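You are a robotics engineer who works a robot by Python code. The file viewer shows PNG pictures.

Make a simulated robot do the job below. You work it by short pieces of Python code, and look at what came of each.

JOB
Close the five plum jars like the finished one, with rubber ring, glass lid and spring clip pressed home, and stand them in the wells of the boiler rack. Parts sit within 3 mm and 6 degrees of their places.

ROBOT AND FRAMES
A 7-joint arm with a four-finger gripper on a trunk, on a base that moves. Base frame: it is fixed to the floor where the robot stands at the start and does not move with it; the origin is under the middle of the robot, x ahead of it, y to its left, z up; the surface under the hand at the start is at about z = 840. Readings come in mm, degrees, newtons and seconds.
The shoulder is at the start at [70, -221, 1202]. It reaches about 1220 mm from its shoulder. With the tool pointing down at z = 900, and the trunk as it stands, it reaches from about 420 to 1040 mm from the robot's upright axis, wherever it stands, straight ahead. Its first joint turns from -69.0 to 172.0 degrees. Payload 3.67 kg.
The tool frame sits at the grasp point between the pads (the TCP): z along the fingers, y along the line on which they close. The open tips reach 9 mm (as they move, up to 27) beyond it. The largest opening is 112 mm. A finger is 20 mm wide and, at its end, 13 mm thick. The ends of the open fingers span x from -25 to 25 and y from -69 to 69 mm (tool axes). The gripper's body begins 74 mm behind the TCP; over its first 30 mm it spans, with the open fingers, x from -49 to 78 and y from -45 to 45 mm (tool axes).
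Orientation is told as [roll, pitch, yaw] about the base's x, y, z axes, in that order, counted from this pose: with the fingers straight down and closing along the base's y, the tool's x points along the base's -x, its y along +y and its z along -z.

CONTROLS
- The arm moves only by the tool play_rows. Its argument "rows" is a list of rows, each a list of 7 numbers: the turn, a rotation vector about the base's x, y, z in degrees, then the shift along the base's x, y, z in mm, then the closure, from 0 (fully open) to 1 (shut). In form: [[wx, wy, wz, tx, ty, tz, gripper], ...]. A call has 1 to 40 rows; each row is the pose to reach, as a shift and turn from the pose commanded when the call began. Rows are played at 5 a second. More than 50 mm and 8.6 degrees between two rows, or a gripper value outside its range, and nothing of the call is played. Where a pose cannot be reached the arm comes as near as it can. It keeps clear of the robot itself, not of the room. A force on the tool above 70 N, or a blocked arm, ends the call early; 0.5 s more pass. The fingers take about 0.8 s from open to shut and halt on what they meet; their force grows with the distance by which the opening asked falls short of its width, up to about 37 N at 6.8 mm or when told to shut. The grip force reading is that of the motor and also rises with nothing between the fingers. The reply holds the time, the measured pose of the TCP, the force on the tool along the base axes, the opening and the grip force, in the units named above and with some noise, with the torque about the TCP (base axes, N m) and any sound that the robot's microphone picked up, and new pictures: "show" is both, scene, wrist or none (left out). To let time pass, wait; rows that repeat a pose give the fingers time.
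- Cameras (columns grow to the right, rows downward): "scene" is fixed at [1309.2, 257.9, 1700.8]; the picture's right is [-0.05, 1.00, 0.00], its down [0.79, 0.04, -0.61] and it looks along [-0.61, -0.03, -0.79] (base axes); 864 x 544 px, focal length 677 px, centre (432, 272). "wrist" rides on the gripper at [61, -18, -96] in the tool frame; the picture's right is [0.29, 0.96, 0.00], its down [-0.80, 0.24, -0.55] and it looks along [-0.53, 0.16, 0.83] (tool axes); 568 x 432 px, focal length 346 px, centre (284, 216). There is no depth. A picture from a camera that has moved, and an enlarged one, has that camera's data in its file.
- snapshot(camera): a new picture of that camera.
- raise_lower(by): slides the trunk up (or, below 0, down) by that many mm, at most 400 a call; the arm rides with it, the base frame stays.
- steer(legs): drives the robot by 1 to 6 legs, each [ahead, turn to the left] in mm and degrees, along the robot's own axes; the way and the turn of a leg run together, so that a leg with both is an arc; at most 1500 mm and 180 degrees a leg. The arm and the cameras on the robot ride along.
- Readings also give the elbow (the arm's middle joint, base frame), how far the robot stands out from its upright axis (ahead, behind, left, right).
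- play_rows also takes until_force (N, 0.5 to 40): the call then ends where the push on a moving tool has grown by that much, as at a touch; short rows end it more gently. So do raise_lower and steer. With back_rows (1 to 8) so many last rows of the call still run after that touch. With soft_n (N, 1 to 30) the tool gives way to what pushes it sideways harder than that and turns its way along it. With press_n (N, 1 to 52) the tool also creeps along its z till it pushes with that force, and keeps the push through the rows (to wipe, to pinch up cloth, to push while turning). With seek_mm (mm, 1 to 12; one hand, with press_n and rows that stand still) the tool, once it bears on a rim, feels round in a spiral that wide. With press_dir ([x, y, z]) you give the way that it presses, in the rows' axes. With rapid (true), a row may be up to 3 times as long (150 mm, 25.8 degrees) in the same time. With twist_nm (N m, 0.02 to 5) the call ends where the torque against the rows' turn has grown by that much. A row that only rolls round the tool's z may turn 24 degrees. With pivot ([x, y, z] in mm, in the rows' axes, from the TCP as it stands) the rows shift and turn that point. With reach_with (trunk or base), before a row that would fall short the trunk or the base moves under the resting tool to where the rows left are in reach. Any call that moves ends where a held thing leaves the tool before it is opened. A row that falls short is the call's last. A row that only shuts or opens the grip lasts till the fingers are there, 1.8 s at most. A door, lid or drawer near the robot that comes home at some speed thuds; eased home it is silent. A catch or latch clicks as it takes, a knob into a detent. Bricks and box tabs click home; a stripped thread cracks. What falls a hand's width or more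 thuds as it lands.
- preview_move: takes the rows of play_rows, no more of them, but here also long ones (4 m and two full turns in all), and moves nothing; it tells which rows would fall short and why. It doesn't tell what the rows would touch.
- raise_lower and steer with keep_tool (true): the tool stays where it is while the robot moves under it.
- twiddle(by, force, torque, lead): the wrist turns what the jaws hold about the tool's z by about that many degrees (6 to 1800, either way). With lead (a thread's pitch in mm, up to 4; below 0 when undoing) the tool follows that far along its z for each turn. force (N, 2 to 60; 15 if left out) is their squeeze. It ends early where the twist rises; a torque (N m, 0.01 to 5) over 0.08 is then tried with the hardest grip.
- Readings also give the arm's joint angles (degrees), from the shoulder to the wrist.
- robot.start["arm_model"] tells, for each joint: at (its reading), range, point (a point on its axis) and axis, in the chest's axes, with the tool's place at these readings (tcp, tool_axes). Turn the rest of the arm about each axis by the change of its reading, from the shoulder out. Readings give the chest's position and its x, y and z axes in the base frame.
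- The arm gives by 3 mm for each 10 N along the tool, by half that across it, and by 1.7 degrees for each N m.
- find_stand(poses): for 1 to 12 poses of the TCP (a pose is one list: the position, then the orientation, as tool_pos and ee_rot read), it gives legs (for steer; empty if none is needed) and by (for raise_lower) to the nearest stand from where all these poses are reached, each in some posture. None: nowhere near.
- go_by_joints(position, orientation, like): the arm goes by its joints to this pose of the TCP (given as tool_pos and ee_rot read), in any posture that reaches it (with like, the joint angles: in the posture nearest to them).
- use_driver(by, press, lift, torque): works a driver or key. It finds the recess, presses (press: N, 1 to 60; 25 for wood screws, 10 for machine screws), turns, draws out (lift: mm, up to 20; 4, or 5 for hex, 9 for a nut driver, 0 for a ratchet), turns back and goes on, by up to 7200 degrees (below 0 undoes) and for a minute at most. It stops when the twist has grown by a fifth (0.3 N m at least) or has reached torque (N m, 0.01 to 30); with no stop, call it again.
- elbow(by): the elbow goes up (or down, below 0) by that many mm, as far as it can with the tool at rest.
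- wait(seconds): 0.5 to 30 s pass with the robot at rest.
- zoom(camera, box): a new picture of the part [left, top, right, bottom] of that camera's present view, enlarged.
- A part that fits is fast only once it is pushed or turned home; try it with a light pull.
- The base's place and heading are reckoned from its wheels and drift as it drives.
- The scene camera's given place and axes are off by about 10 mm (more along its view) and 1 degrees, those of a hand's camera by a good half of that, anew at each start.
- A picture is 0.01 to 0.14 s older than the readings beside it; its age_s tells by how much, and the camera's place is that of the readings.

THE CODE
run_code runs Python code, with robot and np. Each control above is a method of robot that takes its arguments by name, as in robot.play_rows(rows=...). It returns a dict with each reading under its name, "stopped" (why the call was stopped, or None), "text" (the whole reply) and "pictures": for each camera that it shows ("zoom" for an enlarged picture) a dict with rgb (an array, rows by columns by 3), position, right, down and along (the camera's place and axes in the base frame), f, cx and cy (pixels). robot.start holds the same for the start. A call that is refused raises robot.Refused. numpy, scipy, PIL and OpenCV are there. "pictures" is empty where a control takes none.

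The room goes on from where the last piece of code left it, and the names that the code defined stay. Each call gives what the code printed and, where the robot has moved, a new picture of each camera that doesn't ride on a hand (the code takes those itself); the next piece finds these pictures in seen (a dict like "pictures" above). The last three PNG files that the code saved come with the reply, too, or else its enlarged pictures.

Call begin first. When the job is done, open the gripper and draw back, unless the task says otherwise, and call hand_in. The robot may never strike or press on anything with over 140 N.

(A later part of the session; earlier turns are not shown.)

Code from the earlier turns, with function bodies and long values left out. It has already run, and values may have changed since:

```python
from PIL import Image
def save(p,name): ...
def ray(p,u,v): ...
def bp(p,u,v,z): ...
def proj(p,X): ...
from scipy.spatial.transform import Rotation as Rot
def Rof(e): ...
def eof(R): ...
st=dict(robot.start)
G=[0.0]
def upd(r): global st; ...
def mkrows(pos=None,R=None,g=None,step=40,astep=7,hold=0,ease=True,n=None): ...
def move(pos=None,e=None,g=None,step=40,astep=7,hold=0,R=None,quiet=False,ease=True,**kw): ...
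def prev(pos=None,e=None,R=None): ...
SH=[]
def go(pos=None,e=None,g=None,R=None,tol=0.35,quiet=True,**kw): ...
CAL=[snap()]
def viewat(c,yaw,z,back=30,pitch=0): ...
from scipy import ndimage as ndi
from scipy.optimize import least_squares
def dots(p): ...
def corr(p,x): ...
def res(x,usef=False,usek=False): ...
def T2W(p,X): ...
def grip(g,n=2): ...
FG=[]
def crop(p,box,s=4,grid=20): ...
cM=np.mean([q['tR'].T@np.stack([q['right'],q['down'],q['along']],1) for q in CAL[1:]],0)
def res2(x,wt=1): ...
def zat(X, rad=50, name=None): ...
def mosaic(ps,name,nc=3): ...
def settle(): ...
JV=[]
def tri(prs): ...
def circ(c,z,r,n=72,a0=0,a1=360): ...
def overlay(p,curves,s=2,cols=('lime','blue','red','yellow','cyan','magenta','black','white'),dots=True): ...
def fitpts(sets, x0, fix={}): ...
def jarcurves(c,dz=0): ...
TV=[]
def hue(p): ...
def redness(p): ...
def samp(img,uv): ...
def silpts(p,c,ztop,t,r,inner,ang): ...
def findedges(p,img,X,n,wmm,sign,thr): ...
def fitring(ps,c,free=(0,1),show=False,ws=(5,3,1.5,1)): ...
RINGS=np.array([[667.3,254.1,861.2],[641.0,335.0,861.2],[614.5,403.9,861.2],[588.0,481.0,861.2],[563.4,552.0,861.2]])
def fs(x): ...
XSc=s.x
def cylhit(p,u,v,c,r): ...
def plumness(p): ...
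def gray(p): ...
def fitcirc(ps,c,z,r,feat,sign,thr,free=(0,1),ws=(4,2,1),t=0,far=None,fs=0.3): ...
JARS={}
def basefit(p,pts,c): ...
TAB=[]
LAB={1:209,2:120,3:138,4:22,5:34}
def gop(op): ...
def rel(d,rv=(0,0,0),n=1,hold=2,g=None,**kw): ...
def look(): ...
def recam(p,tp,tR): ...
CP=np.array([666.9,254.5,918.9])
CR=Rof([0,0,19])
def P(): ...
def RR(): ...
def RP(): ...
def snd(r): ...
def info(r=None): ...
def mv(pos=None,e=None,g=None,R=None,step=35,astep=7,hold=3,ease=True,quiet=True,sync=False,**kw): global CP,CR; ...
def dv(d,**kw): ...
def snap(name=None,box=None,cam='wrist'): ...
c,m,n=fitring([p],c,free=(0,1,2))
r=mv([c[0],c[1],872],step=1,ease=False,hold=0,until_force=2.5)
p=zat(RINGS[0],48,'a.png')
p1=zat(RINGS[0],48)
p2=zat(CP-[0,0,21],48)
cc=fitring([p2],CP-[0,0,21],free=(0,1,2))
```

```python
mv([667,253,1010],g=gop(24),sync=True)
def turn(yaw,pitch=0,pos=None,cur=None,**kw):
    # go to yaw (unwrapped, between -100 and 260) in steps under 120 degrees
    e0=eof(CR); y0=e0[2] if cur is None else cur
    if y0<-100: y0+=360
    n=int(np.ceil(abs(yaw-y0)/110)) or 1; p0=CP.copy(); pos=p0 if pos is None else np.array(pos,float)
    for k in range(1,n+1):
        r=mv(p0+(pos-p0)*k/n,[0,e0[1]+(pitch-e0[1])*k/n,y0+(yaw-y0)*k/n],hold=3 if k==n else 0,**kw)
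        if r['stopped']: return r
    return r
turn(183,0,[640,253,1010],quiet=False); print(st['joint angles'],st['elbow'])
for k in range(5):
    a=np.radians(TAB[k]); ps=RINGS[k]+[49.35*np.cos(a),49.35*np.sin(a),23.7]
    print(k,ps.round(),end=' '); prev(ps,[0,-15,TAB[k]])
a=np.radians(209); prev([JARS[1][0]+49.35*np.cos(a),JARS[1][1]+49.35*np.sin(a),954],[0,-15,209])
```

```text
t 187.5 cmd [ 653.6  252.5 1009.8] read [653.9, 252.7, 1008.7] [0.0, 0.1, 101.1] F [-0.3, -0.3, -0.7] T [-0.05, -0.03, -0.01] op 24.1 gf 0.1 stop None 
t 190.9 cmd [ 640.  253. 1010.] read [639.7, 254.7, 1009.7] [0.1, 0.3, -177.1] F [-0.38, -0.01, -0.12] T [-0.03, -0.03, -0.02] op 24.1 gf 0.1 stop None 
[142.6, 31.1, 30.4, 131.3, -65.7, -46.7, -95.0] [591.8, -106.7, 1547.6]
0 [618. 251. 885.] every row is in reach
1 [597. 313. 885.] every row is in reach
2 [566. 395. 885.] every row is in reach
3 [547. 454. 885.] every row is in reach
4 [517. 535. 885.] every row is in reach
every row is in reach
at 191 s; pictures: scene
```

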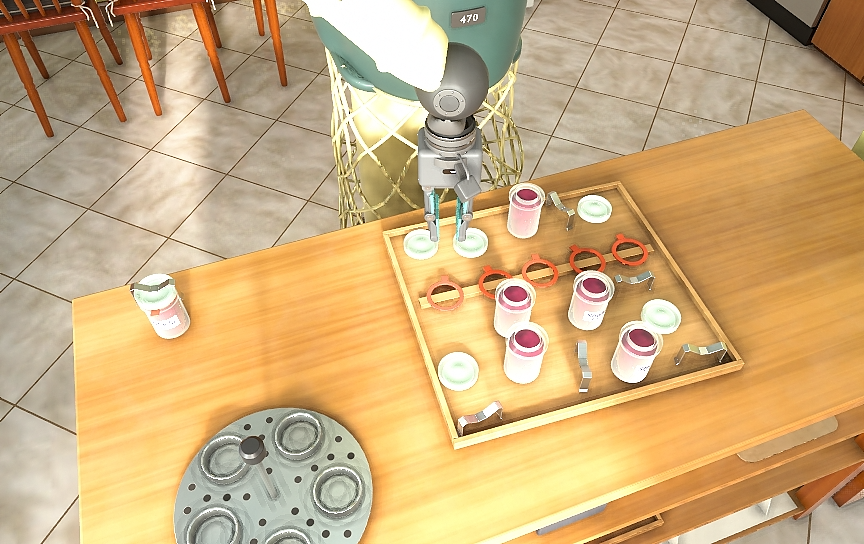

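```python
def U(az): a=np.radians(az); return np.array([np.cos(a),np.sin(a),0.])
def tabdir(p,c,guess,w=28):
    img=redness(p); out=[]
    a=np.arange(guess-w,guess+w,0.1)
    for r in (33,35,37):
        X=np.c_[c[0]+r*np.cos(np.radians(a)),c[1]+r*np.sin(np.radians(a)),np.full(len(a),c[2]-0.5)]
        pr=samp(img,proj(p,X)); g=ndi.gaussian_filter1d(pr,5,order=1)
        h=int(np.degrees(np.arcsin(5.5/r))/0.1)
        sc=g[:-2*h]-g[2*h:]; i=sc.argmax()+h
        i1=i-h-12+g[max(0,i-h-12):i-h+12].argmax(); i2=i+h-12+g[i+h-12:i+h+12].argmin()
        out.append(((a[i1]+a[i2])/2,2*r*np.sin(np.radians(a[i2]-a[i1])/2)))
    return np.median([o[0] for o in out]),np.round(out,1).tolist()
def tabpts(c,az):
    u=U(az); v=U(az+90); return np.array([np.array(c[:3])+u*r+v*s for r in np.arange(29,41,1.5) for s in (-5.5,5.5)])
UO,WO=49.35,23.7
k=0; c=np.array([667,253,861.]); az=TAB[0]
mv(c+U(az)*15+[0,0,75],[0,-15,az],quiet=False,sync=True)
p=zat(c,48); x,m,n=fitring([p],c,free=(0,1,2)); print(x.round(2),m,n); az,o=tabdir(p,x,az); print(az,o)
a=overlay(p,[circ(x,x[2],29.35),tabpts(x,az)],1)
c=x[:3]
mv(c+U(az)*UO+[0,0,WO+22],[0,-15,az],quiet=False)
p=zat(c+U(az)*20,42); x,m,n=fitring([p],c); print(x.round(2),m,n,tabdir(p,x,az))
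mosaic([a,overlay(p,[circ(x,x[2],29.35),tabpts(x,az)],1)],'a.png',2)
```

```text
t 192.6 cmd [652.  252.1 936. ] read [650.9, 252.7, 935.2] [0.1, -14.8, -177.1] F [-0.31, 0.04, -0.24] T [-0.01, 0.02, 0.01] op 24.1 gf 0.0 stop None 
[666.35 253.29 859.06  29.35  22.2    2.4 ] 0.1490174123451658 168
176.4181246419223 [[175.3, 11.2], [176.4, 11.5], [183.6, 11.7]]
t 193.8 cmd [617.1 256.4 904.8] read [616.1, 256.5, 905.0] [-0.1, -15.3, 176.7] F [-0.03, 0.27, -0.34] T [-0.02, -0.02, 0.02] op 24.1 gf 0.1 stop None 
[665.76 253.58 859.06  29.35  22.2    2.4 ] 0.21914886352051466 92 (np.float64(183.21812464192033), [[181.8, 11.5], [183.3, 11.7], [183.2, 11.7]])
at 194 s; pictures: scene, a.png
```

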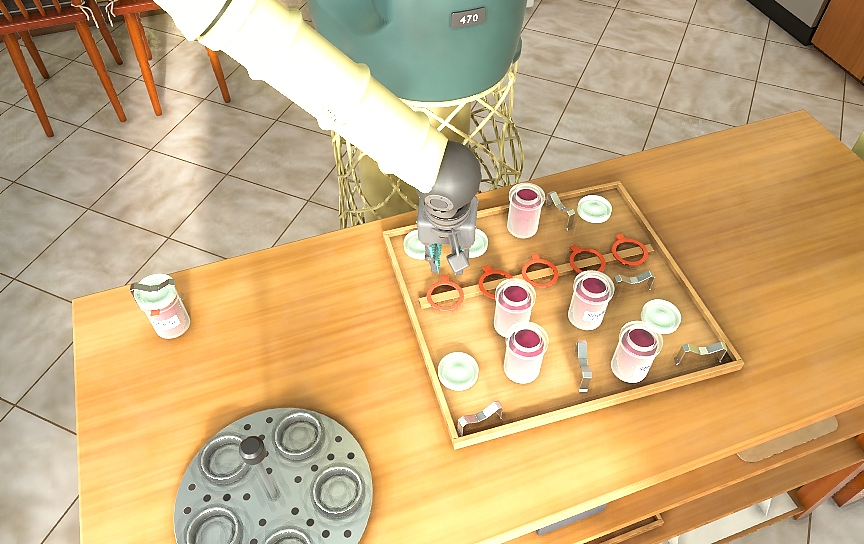

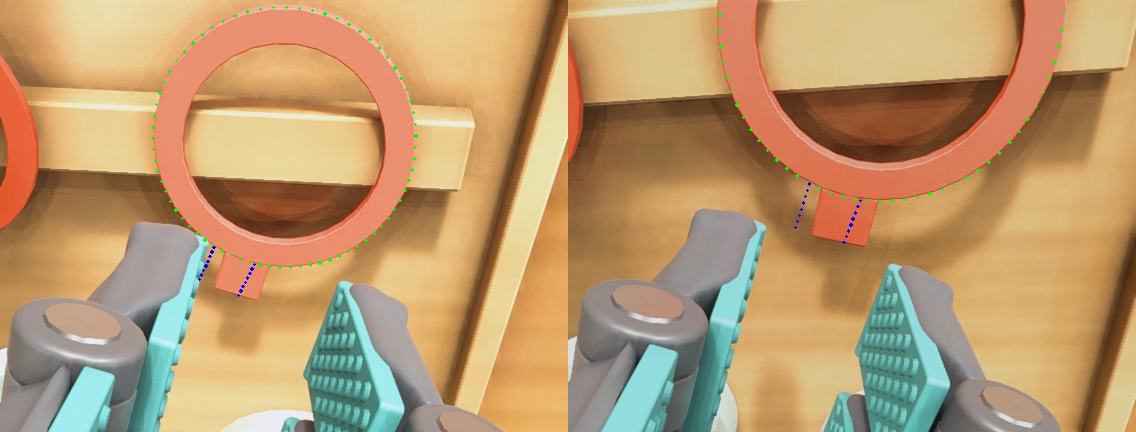

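```python
az=183.2; c=np.array([665.8,253.6,859.6])
mv(c+U(az)*UO+[0,0,WO+15],[0,-15,az])
p=zat(c+U(az)*20,42); x,m,n=fitring([p],c); print(x.round(2),m,n,tabdir(p,x,az,20),fitring([p],c,free=(0,1,2))[0].round(2))
c=x[:3]
mv(c+U(az)*UO+[0,0,WO+15],hold=1)
mv(c+U(az)*UO+[0,0,WO],step=3,until_force=2.5,quiet=False)
p=zat(c+U(az)*20,42); x,m,n=fitring([p],c); print(x.round(2),m,n,tabdir(p,x,az,20),fitring([p],c,free=(0,1,2))[0].round(2))
save(p,'a.png'); snap('b.png',[405,255,490,325],'scene');
```

```text
[665.62 252.91 859.6   29.35  22.2    2.4 ] 0.18867754327404818 98 (np.float64(183.29999999999885), [[183.4, 11.6], [182.0, 11.6], [183.3, 11.7]]) [666.6  253.35 861.38  29.35  22.2    2.4 ]
t 197.3 cmd [616.3 250.2 883.3] read [616.2, 249.0, 882.3] [-0.2, -15.3, -176.7] F [-0.14, 0.0, 0.35] T [-0.02, 0.04, -0.01] op 24.1 gf 0.1 stop None 
[665.06 252.65 859.6   29.35  22.2    2.4 ] 0.21885709314955598 99 (np.float64(191.64999999999839), [[184.4, 10.3], [193.1, 10.3], [191.6, 11.4]]) [666.38 253.45 861.88  29.35  22.2    2.4 ]
at 197 s; pictures: scene, a.png, b.png
```

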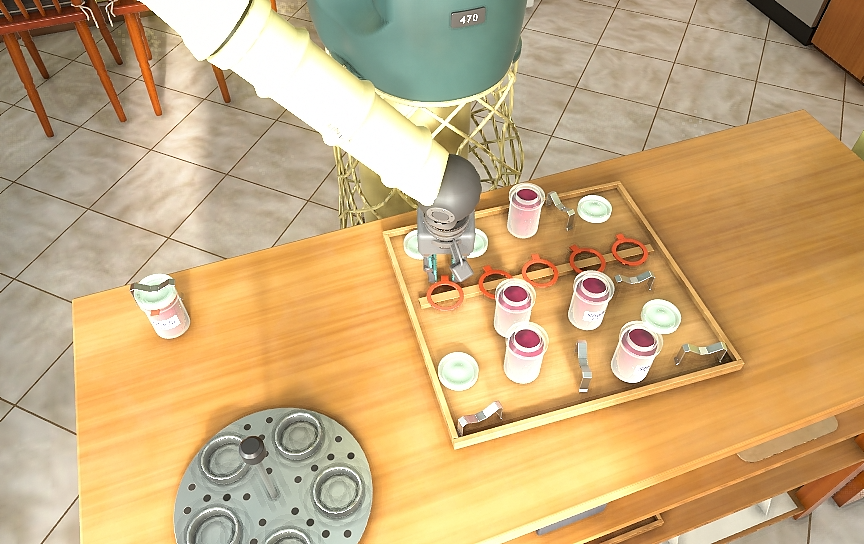

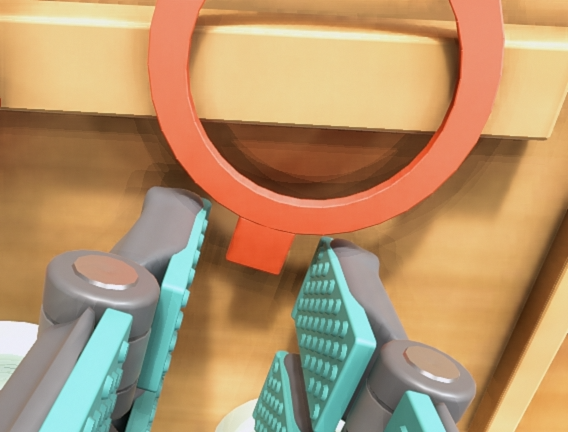

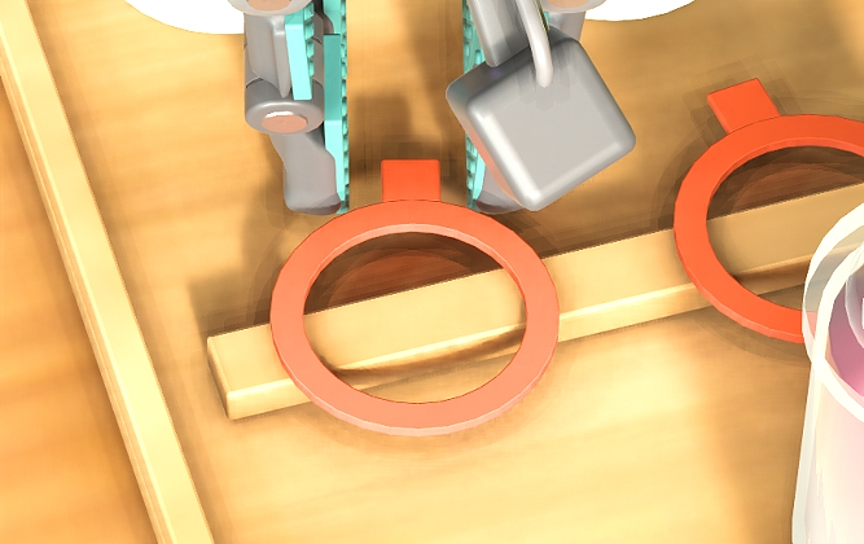

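```python
dv([0,0,1.5],g=gop(14),hold=2)
dv([0,0,0],g=gop(5),hold=4,quiet=False)
dv([0,0,20],step=5,quiet=False)
def ringheld(p,az):
    c0=CP-U(az)*50-[0,0,23]
    x,m,n=fitring([p],c0,free=(0,1,2),ws=(4,2,1,1)); d=x[:3]-CP
    return x[:3],np.array([-d@U(az),d@U(az+90),-d[2]]),m,n
p=zat(CP-U(az)*30-[0,0,23],42); x,h,m,n=ringheld(p,az); print(x.round(2),h.round(2),m,n)
Image.fromarray(overlay(p,[circ(x,x[2],29.35),circ(x,x[2],22.2)],2)).save('a.png'); snap('b.png',[405,245,490,315],'scene');
```

```text
t 199.4 cmd [616.3 250.2 884.8] read [618.5, 249.8, 885.5] [-0.2, -15.3, -176.7] F [0.03, 0.19, 0.44] T [-0.01, -0.03, -0.01] op 12.2 gf 25.0 stop None 
t 201.3 cmd [616.3 250.2 904.8] read [618.0, 249.2, 903.7] [-0.2, -15.3, -176.7] F [-0.36, 0.0, 0.17] T [0.01, -0.01, -0.02] op 12.2 gf 24.3 stop None 
[665.81 252.61 881.51] [49.53  0.3  23.29] 0.2016555345858505 111
at 201 s; pictures: scene, a.png, b.png
```

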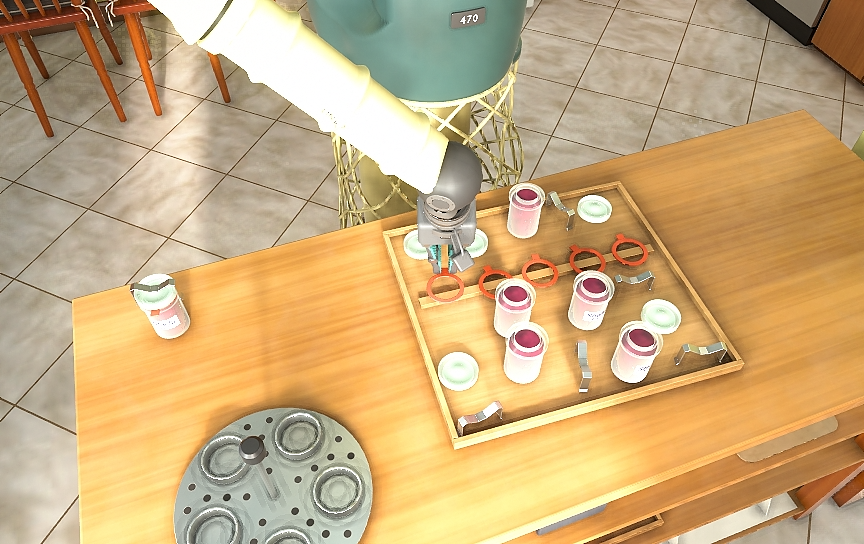

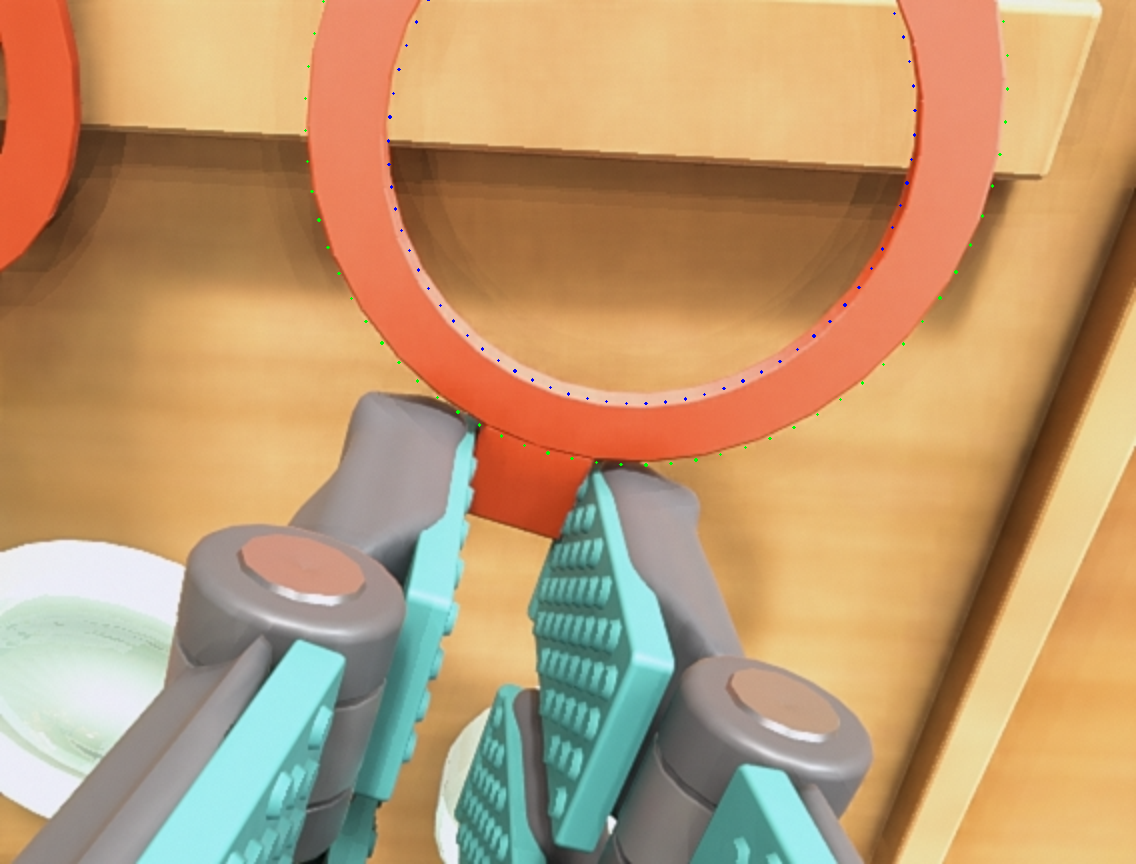

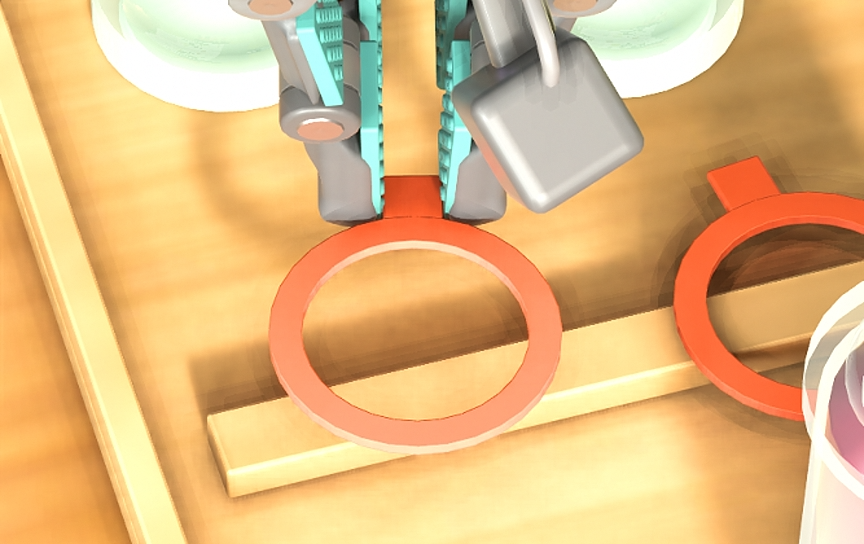

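```python
H=h.copy()
def tcp_for(c,az,H,dz=0): return np.array([c[0],c[1],c[2]+dz])+U(az)*H[0]-U(az+90)*H[1]+[0,0,H[2]]
ZF=927.7; ZR=ZF+2.4
mv([CP[0],CP[1],1000],hold=0)
j=2; az=LAB[j]; c=np.array([*JARS[j],ZR])
turn(az,-15,tcp_for(c,az,H,45)-U(az)*15,quiet=False,sync=True)
mv(tcp_for(c,az,H,28)-U(az)*14,[0,-15,az])
p=zat([*JARS[j],924.5],42)
x,m,n=fitcirc([p],c,924.5,17.3,plumness,-1,0.01,free=(0,1,3)); print(x.round(2),m,n)
xr,h,m,n=ringheld(p,az); print(h.round(2),m,n)
Image.fromarray(overlay(p,[circ(x,924.5,x[3]),circ(x,ZF,29.3),circ(x,932.7,20.5)],2)).save('a.png')
```

```text
t 205.9 cmd [695.6 384.9 998.4] read [695.7, 384.7, 997.8] [-0.2, -15.2, 119.9] F [0.01, 0.24, -0.09] T [-0.03, 0.01, -0.04] op 12.2 gf 25.1 stop None 
[710.97 353.67 924.5   16.82] 0.28 86
[49.74  0.08 23.13] 0.17064403850825358 84
at 207 s; pictures: scene, a.png
```

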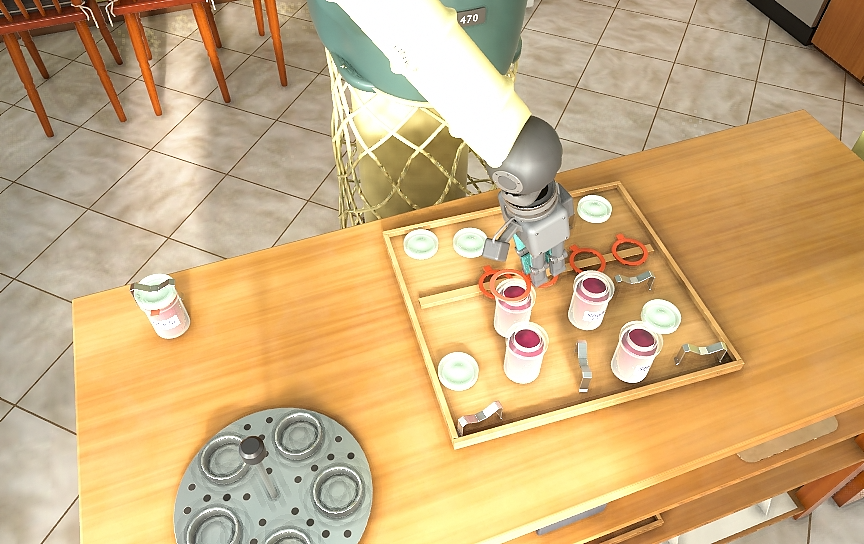

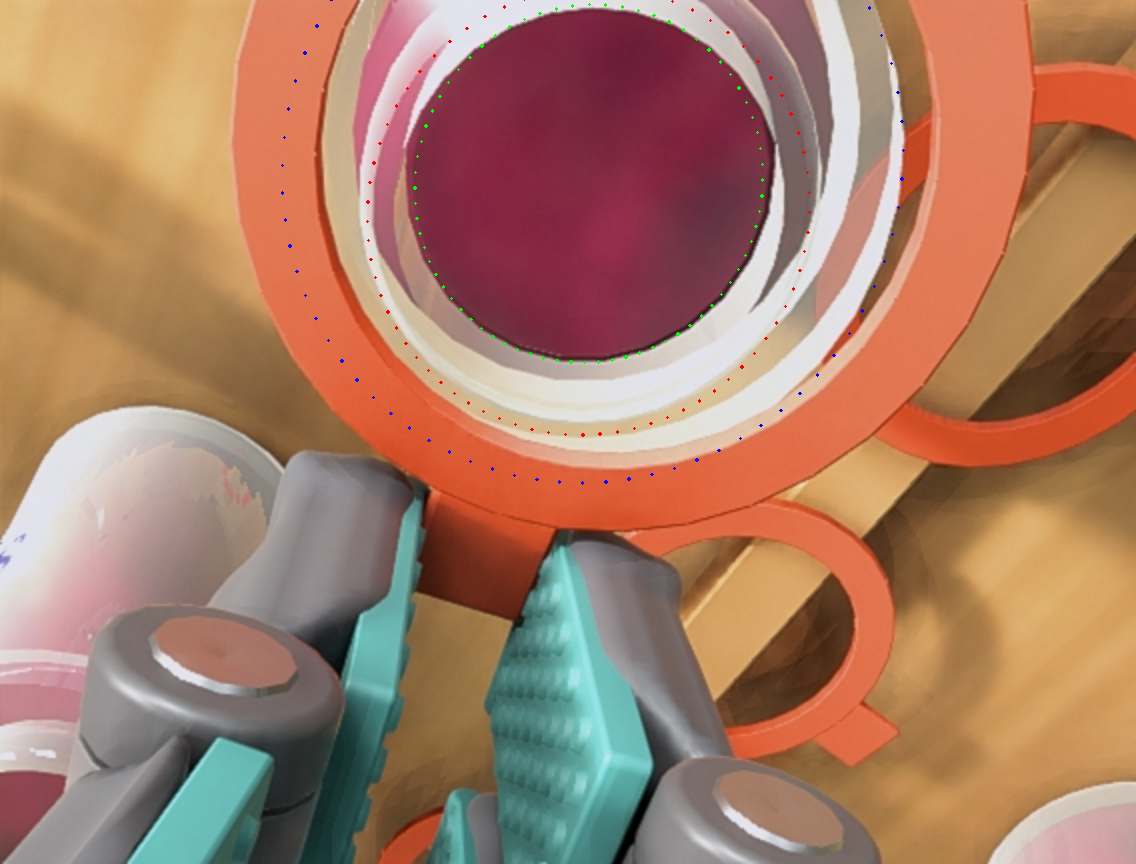

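```python
JM=dict(r=17.8,t=6.5,zm=924.5)
def fitjar(ps,c,free=(0,1),ws=(4,2,1,0.7),zm=None):
    x=np.array([c[0],c[1],JM['zm'] if zm is None else zm,JM['r'],JM['t']],float); free=list(free); imgs=[plumness(p) for p in ps]
    ang=np.radians(np.arange(0,360,4.))
    for w in ws:
        O=[]
        for p,img in zip(ps,imgs):
            X,n=silpts(p,x,x[2]+x[4]/2,x[4],x[3],True,ang); e,nn,ok,sc=findedges(p,img,X,n,w,-1,0.01)
            O.append((p,ang[ok],e[ok],nn[ok],np.median(sc)))
        def f(y):
            q=x.copy(); q[free]=y
            return np.concatenate([((proj(p,silpts(p,q,q[2]+q[4]/2,q[4],q[3],True,a)[0])-e)*nn).sum(1)/sc for p,a,e,nn,sc in O])
        s=least_squares(f,x[free],loss='cauchy',f_scale=0.2); x[free]=s.x
    return x,round(float(np.median(np.abs(s.fun))),2),len(s.fun)
for q in (p,JV[0],JV[1],TV[2]):
    print(fitjar([q],JARS[2],free=(0,1,3,4)))
pj1=p
x=fitjar([p],JARS[2],free=(0,1,3,4))[0]
c=np.array([x[0],x[1],ZR])
mv(tcp_for(c,az,H,12))
p=zat([*c[:2],926]+U(az)*10,42)
print(fitjar([p],c,free=(0,1,3,4))); x,m,n=fitjar([pj1,p],c,free=range(5)); print(x,m,n)
Image.fromarray(overlay(p,[circ(x,x[2]+x[4]/2,x[3]),circ(x,x[2]-x[4]/2,x[3]),circ(x,932.7,20.5),circ(x,ZF,29.3)],2)).save('a.png')
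snap('b.png',[475,255,560,325],'scene');
```

```text
(array([710.57334331, 353.985599  , 924.5       ,  18.1147135 ,
         8.14713295]), 0.05, 90)
(array([712.85747878, 355.15984256, 924.5       ,  18.00234169,
         4.79699347]), 0.06, 90)
(array([711.77662978, 355.93302075, 924.5       ,  17.99149464,
         7.8831031 ]), 0.06, 90)
(array([715.43615425, 357.44081781, 924.5       ,  17.71270159,
         6.85845848]), 0.14, 90)
(array([709.72673861, 354.56209399, 924.5       ,  18.32890238,
         6.33667599]), 0.04, 61)
[697.89999654 365.19363414 883.58374011  23.30050865  10.54356156] 0.07 135
at 208 s; pictures: scene, a.png, b.png
```

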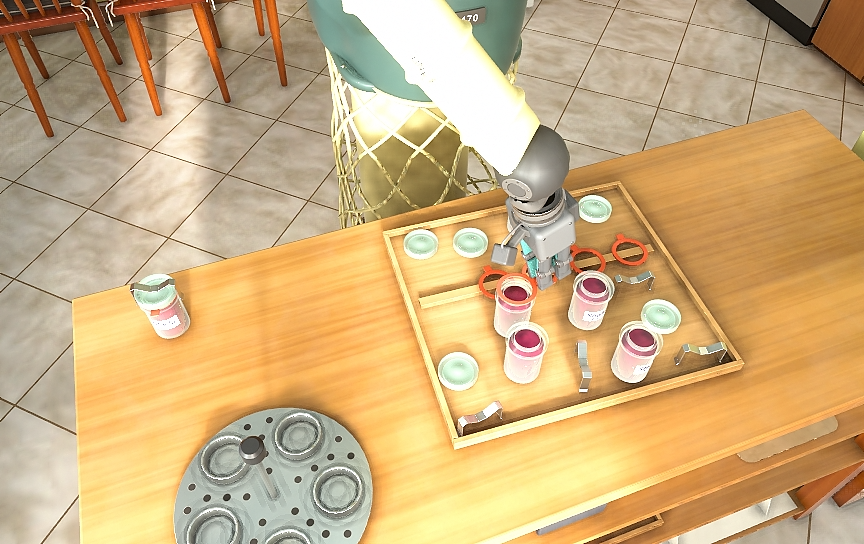

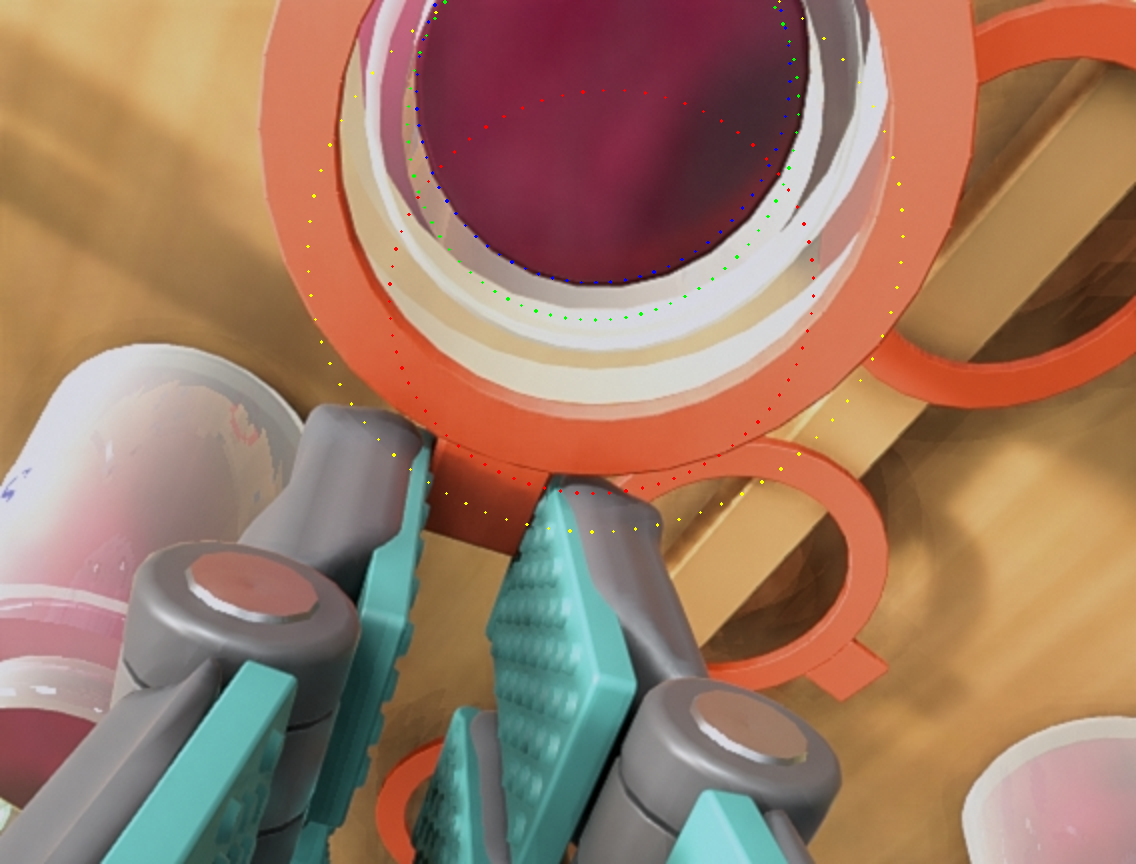

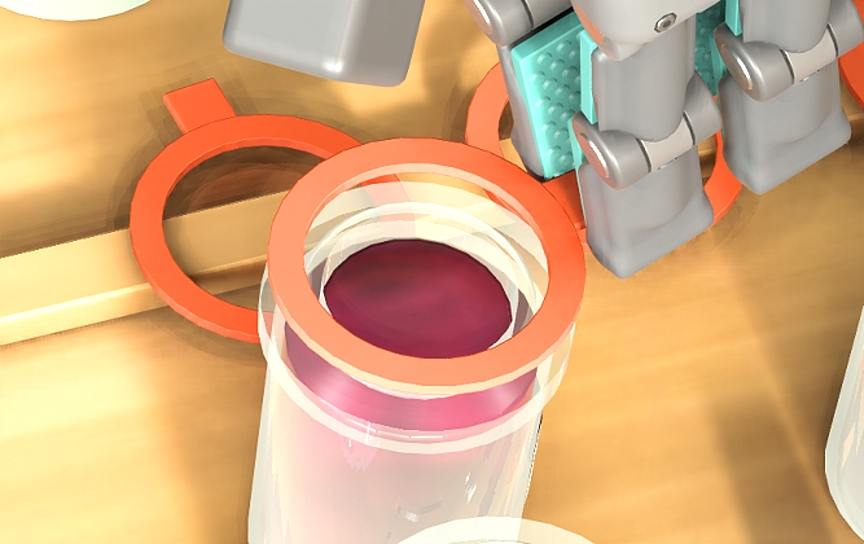

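```python
JM.update(r=18.0,t=7.8)
x1=fitjar([pj1],JARS[2],free=(0,1,2)); x2=fitjar([p],JARS[2],free=(0,1,2)); print(x1,x2)
x=(x1[0]+x2[0])/2; dz=x[2]-924.5
c=np.array([x[0],x[1],ZR+dz]); print(c)
mv(tcp_for(c,az,H,8),hold=2)
mv(tcp_for(c,az,H,-1.5),step=1,ease=False,hold=0,until_force=1.5,quiet=False); settle(); info()
print('ring top over its seat',CP[2]-H[2]-c[2])
p=zat([*c[:2],926]+U(az)*10,42); x,m,n=fitjar([p],c,zm=x[2]); xr,h,m2,n2=ringheld(p,az); print(x.round(2),xr.round(2),h.round(2))
Image.fromarray(overlay(p,[circ(x,932.7+dz,20.5),circ(xr,xr[2],22.2)],2)).save('a.png')
snap('b.png',[475,260,560,330],'scene');
```

```text
(array([710.76388302, 353.82356896, 925.06334351,  18.        ,
         7.8       ]), 0.05, 90) (array([710.40481564, 354.03643116, 927.63046125,  18.        ,
         7.8       ]), 0.05, 62)
[710.58434933 353.93000006 931.94690238]
t 211.4 cmd [686.1 397.  954. ] read [687.3, 396.7, 954.0] [0.0, -15.1, 120.5] F [0.0, 0.7, 1.0] T [0.01, 0.02, 0.01] op 12.2 gf 24.3 stop stopped in row 10: the force on the tool changed by as much as was asked; the commanded pose now lies on the row's line, as far along as the tool got 
t 212.0 cmd [686.1 397.  954. ] read [687.4, 396.6, 954.0] [0.0, -15.1, 120.5] F [-0.18, 0.41, 0.51] T [0.01, 0.02, 0.02] op 12.2 gf 25.1 stop None 
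ring top over its seat -1.2369665570446386
[709.97 354.73 926.35  18.     7.8 ] [710.26 354.24 929.68] [49.1   0.43 24.32]
at 212 s; pictures: scene, a.png, b.png
```

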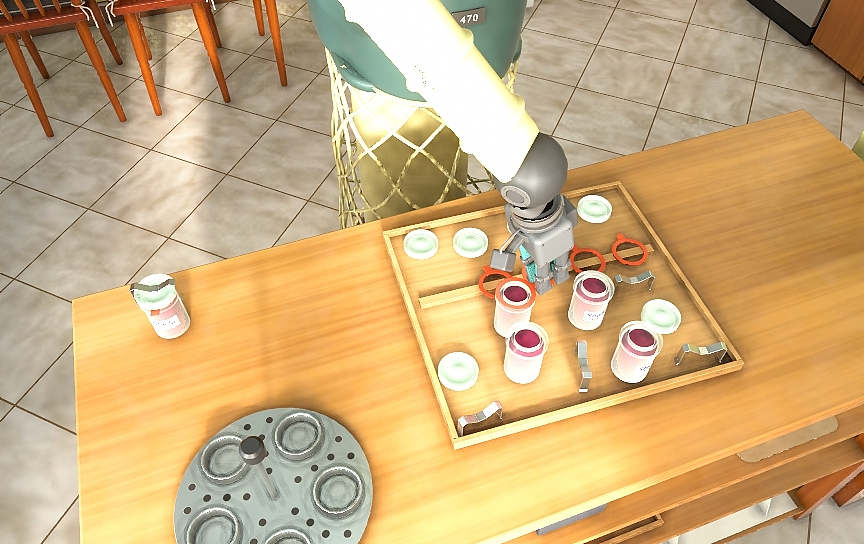

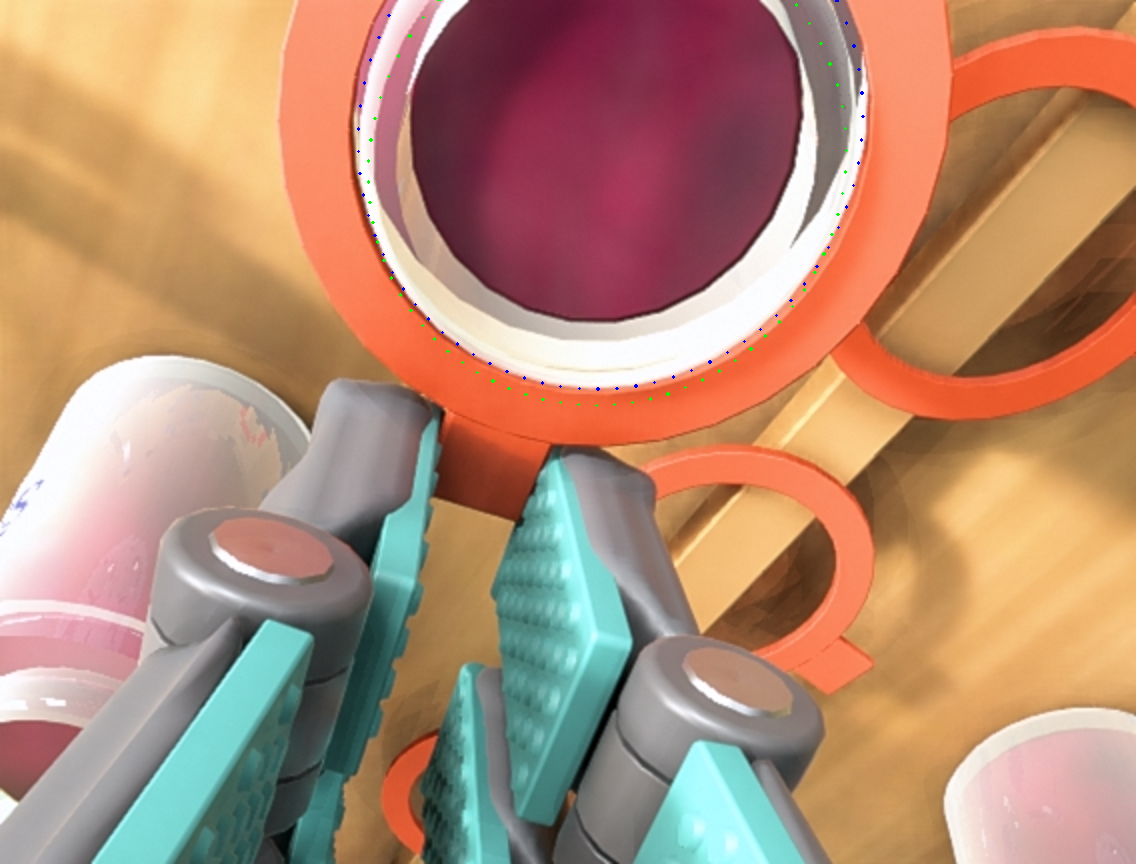

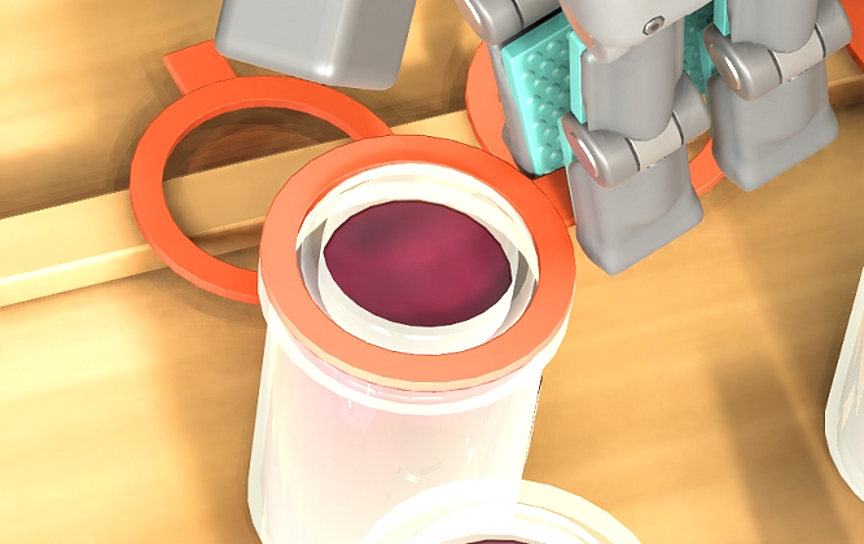

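```python
dv([0,0,0],g=gop(22),hold=3)
dv(U(az)*5+[0,0,3],hold=0)
dv([0,0,40],hold=1)
mv(np.array([*c[:2],1000])+U(az)*5)
p=zat([*c[:2],928],45); x,m,n=fitjar([p],c,free=(0,1,2)); xr,m2,n2=fitring([p],c,free=(0,1,2),ws=(2,1,1)); print(x.round(2),m,xr.round(2),m2,n2)
save(p,'a.png')
snap('b.png',[475,260,560,330],'scene');
```

```text
[710.89 355.58 924.2   18.     7.8 ] 0.06 [711.68 354.59 928.19  29.35  22.2    2.4 ] 0.2298338562967809 123
at 216 s; pictures: scene, a.png, b.png
```

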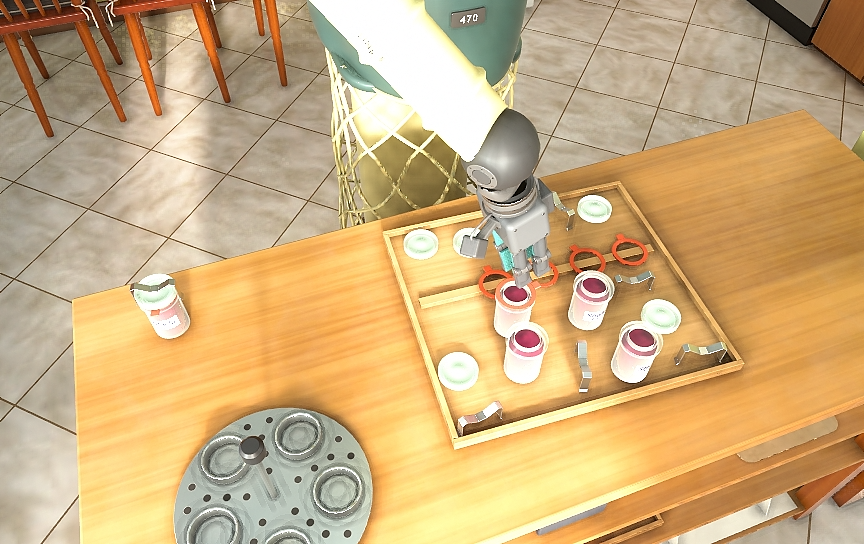

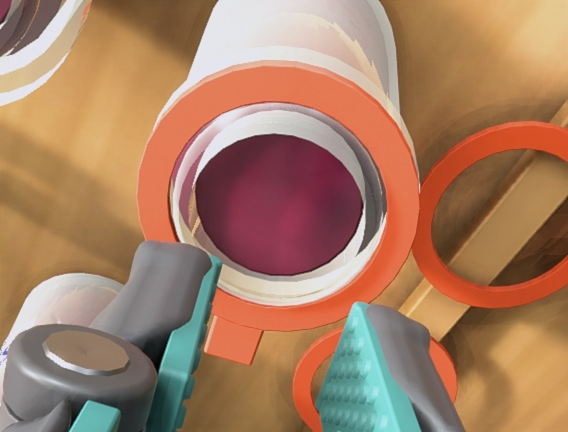

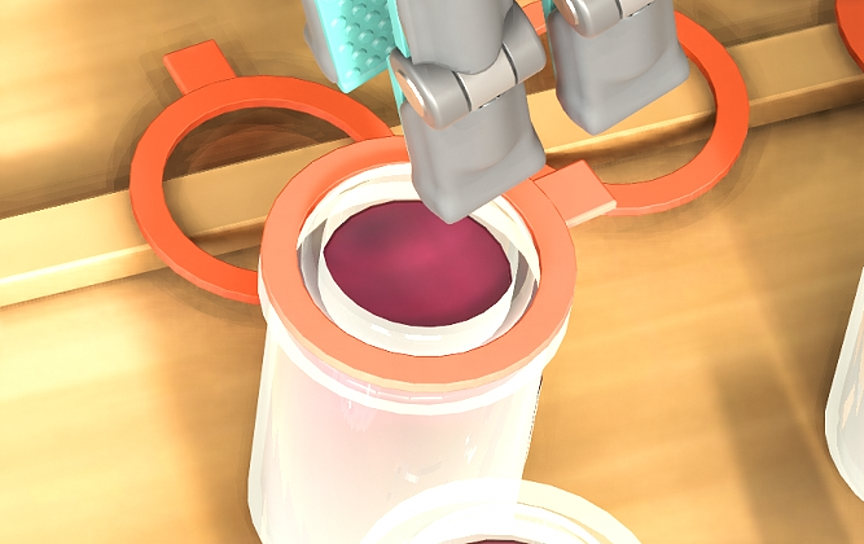

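```python
mv([725,260,1010],[0,-25,100],hold=0)
mv([725,265,945],[0,-52,95],quiet=False)
p=zat([*JARS[2],928],30)
a=np.asarray(p['rgb'])[::-1,::-1]
Image.fromarray(a).resize((1136,864),Image.BICUBIC).save('a.png')
```

```text
t 220.1 cmd [725. 265. 945.] read [724.8, 264.8, 946.1] [0.1, -51.8, 95.2] F [-0.38, 0.29, 0.01] T [0.02, 0.01, -0.02] op 22.0 gf 0.0 stop None
at 220 s; pictures: scene, a.png
```

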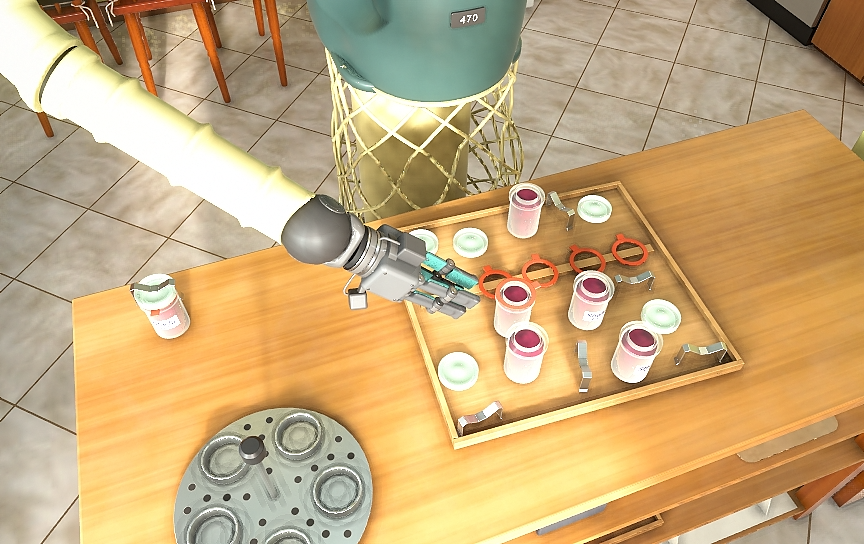

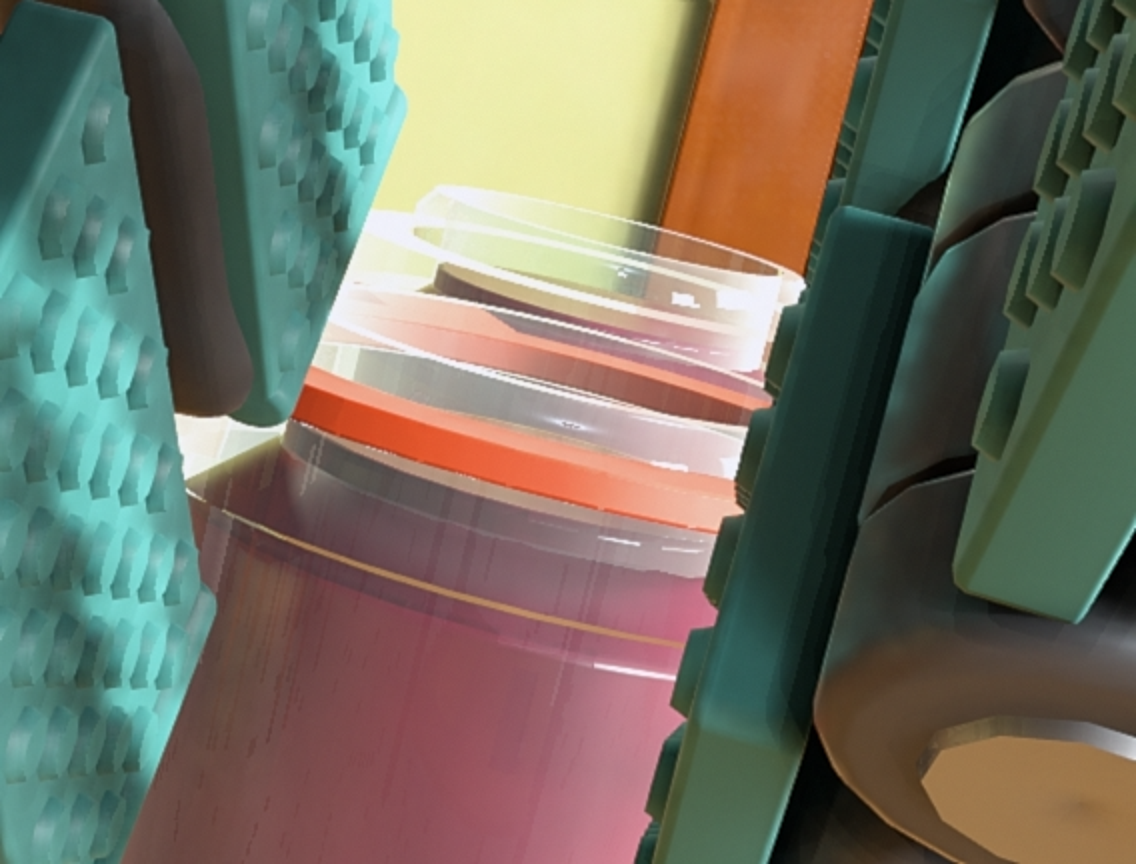

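```python
def elbow_up(by=300):
    global CP,CR
    r=upd(robot.elbow(by=by)); settle(); CP=(CP+RP())/2; print('elbow',st['elbow'],st['joint angles'])
def tabdir(p,c,guess,w=16):
    img=redness(p); out=[]
    a=np.arange(guess-w-4,guess+w+4,0.1)
    for r in (33,35,37,38.5):
        X=np.c_[c[0]+r*np.cos(np.radians(a)),c[1]+r*np.sin(np.radians(a)),np.full(len(a),c[2]-0.5)]
        pr=np.clip(samp(img,proj(p,X)),-0.55,0); g=ndi.gaussian_filter1d(pr,5,order=1)
        h=int(np.degrees(np.arcsin(5.8/r))/0.1)
        sc=np.minimum(ndi.maximum_filter1d(g,9)[:-2*h],ndi.maximum_filter1d(-g,9)[2*h:]); i=sc.argmax()+h
        lo=max(0,i-h-12); i1=lo+g[lo:i-h+12].argmax(); i2=i+h-12+g[i+h-12:i+h+12].argmin()
        out.append(((a[i1]+a[i2])/2,2*r*np.sin(np.radians(a[i2]-a[i1])/2)))
    return float(np.median([o[0] for o in out])),np.round(out,1).tolist()
def ring_approach(k):
    global az,c
    az=TAB[k]; c=RINGS[k].copy(); c[2]=860.8
    if CP[2]<1000: mv([CP[0],CP[1],1010],hold=0)
    turn(az,-15,c+U(az)*UO+[0,0,150],g=gop(24),sync=True)
    mv(c+U(az)*UO+[0,0,WO+30],[0,-15,az],sync=True)
    for dzz in (16,):
        p=zat(c+U(az)*20,42); x,m,n=fitring([p],c); a2,o=tabdir(p,x,az); print(x[:3].round(2),round(m,2),n,a2,o)
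        if abs(a2-az)<4: az=a2
        c=x[:3]
        mv(c+U(az)*UO+[0,0,WO+dzz],[0,-15,az])
    p=zat(c+U(az)*20,42); x,m,n=fitring([p],c,free=(0,1,2)); a2,o=tabdir(p,x,az); print(x[:3].round(2),round(m,2),n,a2,o)
    c=x[:3]
    return overlay(p,[circ(x,x[2],29.35),tabpts(x,az)],1)
def ring_grab():
    global H
    mv(c+U(az)*(UO+0.4)+[0,0,WO+12],[0,-15,az],hold=1)
    r=mv(c+U(az)*(UO+0.4)+[0,0,WO-0.5],step=3,until_force=2.5,quiet=False)
    p=zat(c+U(az)*20,42); x,h,m,n=ringheld(p,az); print('before closing',h.round(2),round(m,2),n)
    if r['stopped'] or abs(h[1])>2 or not 48.6<h[0]<52 or abs(h[2]-23.2)>2.2: print('NOT closing'); return [p]
    dv([0,0,0],g=gop(14),hold=1)
    dv([0,0,0],g=gop(5),hold=4,quiet=False)
    dv([0,0,20],step=5,quiet=False)
    p2=zat(CP-U(az)*30-[0,0,23],42); x,H,m,n=ringheld(p2,az); print('held',H.round(2),round(m,2),n)
    return [p,overlay(p2,[circ(x,x[2],29.35)],1)]
mv([715,250,1020],[0,-20,100],hold=0)
mv([690,280,1030],[0,-15,130]); elbow_up()
a=ring_approach(1); print(st['joint angles'])
mosaic([a],'a.png',1); snap('b.png',[440,230,560,320],'scene');
```

```text
elbow [496.4, 88.8, 1642.2] [150.8, 4.5, 5.1, 121.6, 13.7, -34.5, -117.9]
[640.27 333.82 860.8 ] 0.11 97 205.11712013690817 [[205.1, 12.4], [205.1, 12.3], [205.1, 12.3], [205.1, 12.2]]
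[640.64 333.67 861.28] 0.12 102 204.81712013690705 [[204.8, 12.4], [204.8, 12.3], [204.8, 12.3], [204.9, 12.2]]
[136.1, 1.4, 18.4, 123.4, -21.0, -31.1, -150.0]
at 233 s; pictures: scene, a.png, b.png
```

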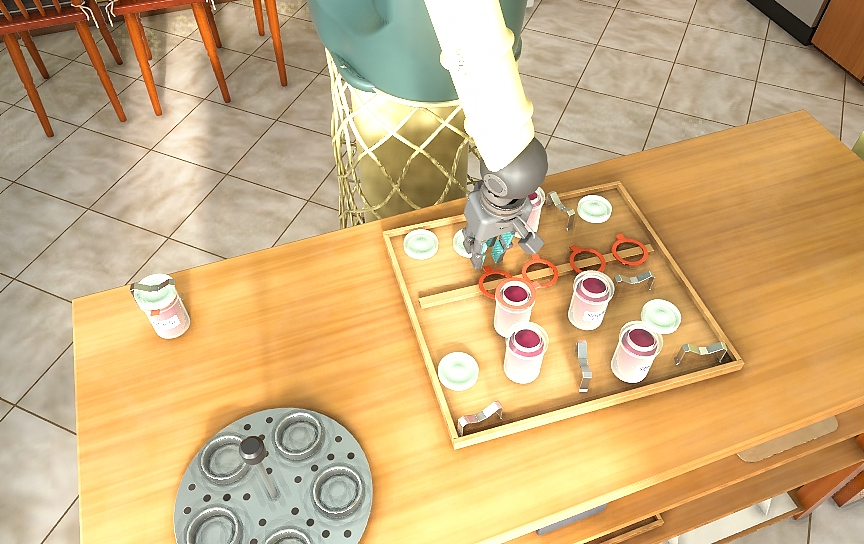

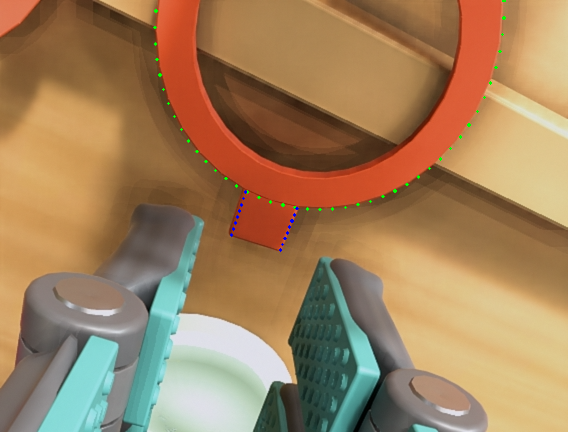

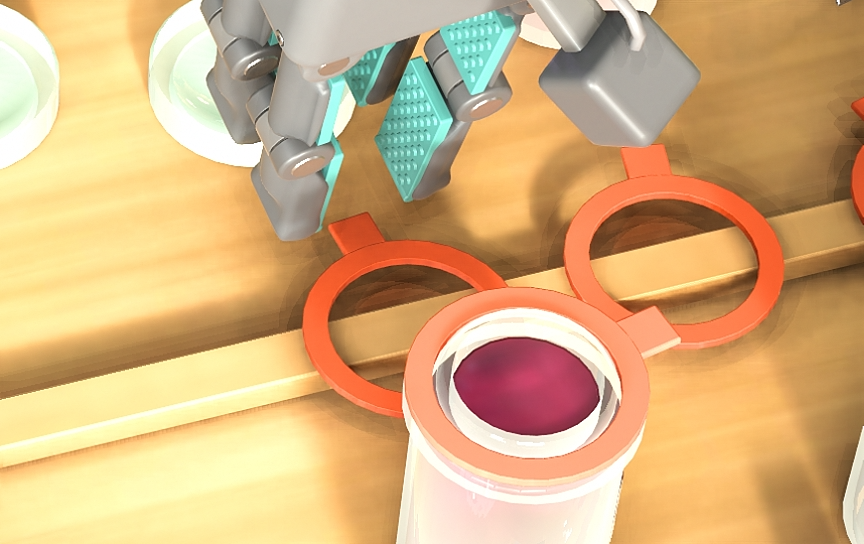

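```python
o=ring_grab(); mosaic(o,'a.png',2)
```

```text
t 235.4 cmd [595.6 312.6 884.5] read [594.0, 312.7, 886.1] [-0.4, -14.9, -154.6] F [0.12, 0.04, 0.06] T [-0.02, 0.0, 0.04] op 23.5 gf 0.1 stop None 
before closing [5.045e+01 4.000e-02 2.437e+01] 0.1 111
t 237.8 cmd [595.6 312.6 884.5] read [594.5, 311.2, 884.7] [0.0, -14.9, -154.6] F [-0.41, -0.03, 0.29] T [0.01, -0.01, 0.02] op 12.2 gf 36.8 stop None 
t 239.7 cmd [595.6 312.6 904.5] read [596.5, 312.8, 904.2] [0.0, -14.9, -154.6] F [0.28, -0.24, 0.18] T [0.0, -0.01, -0.02] op 12.2 gf 36.8 stop None 
held [50.77  0.17 23.99] 0.18 111
at 240 s; pictures: scene, a.png
```

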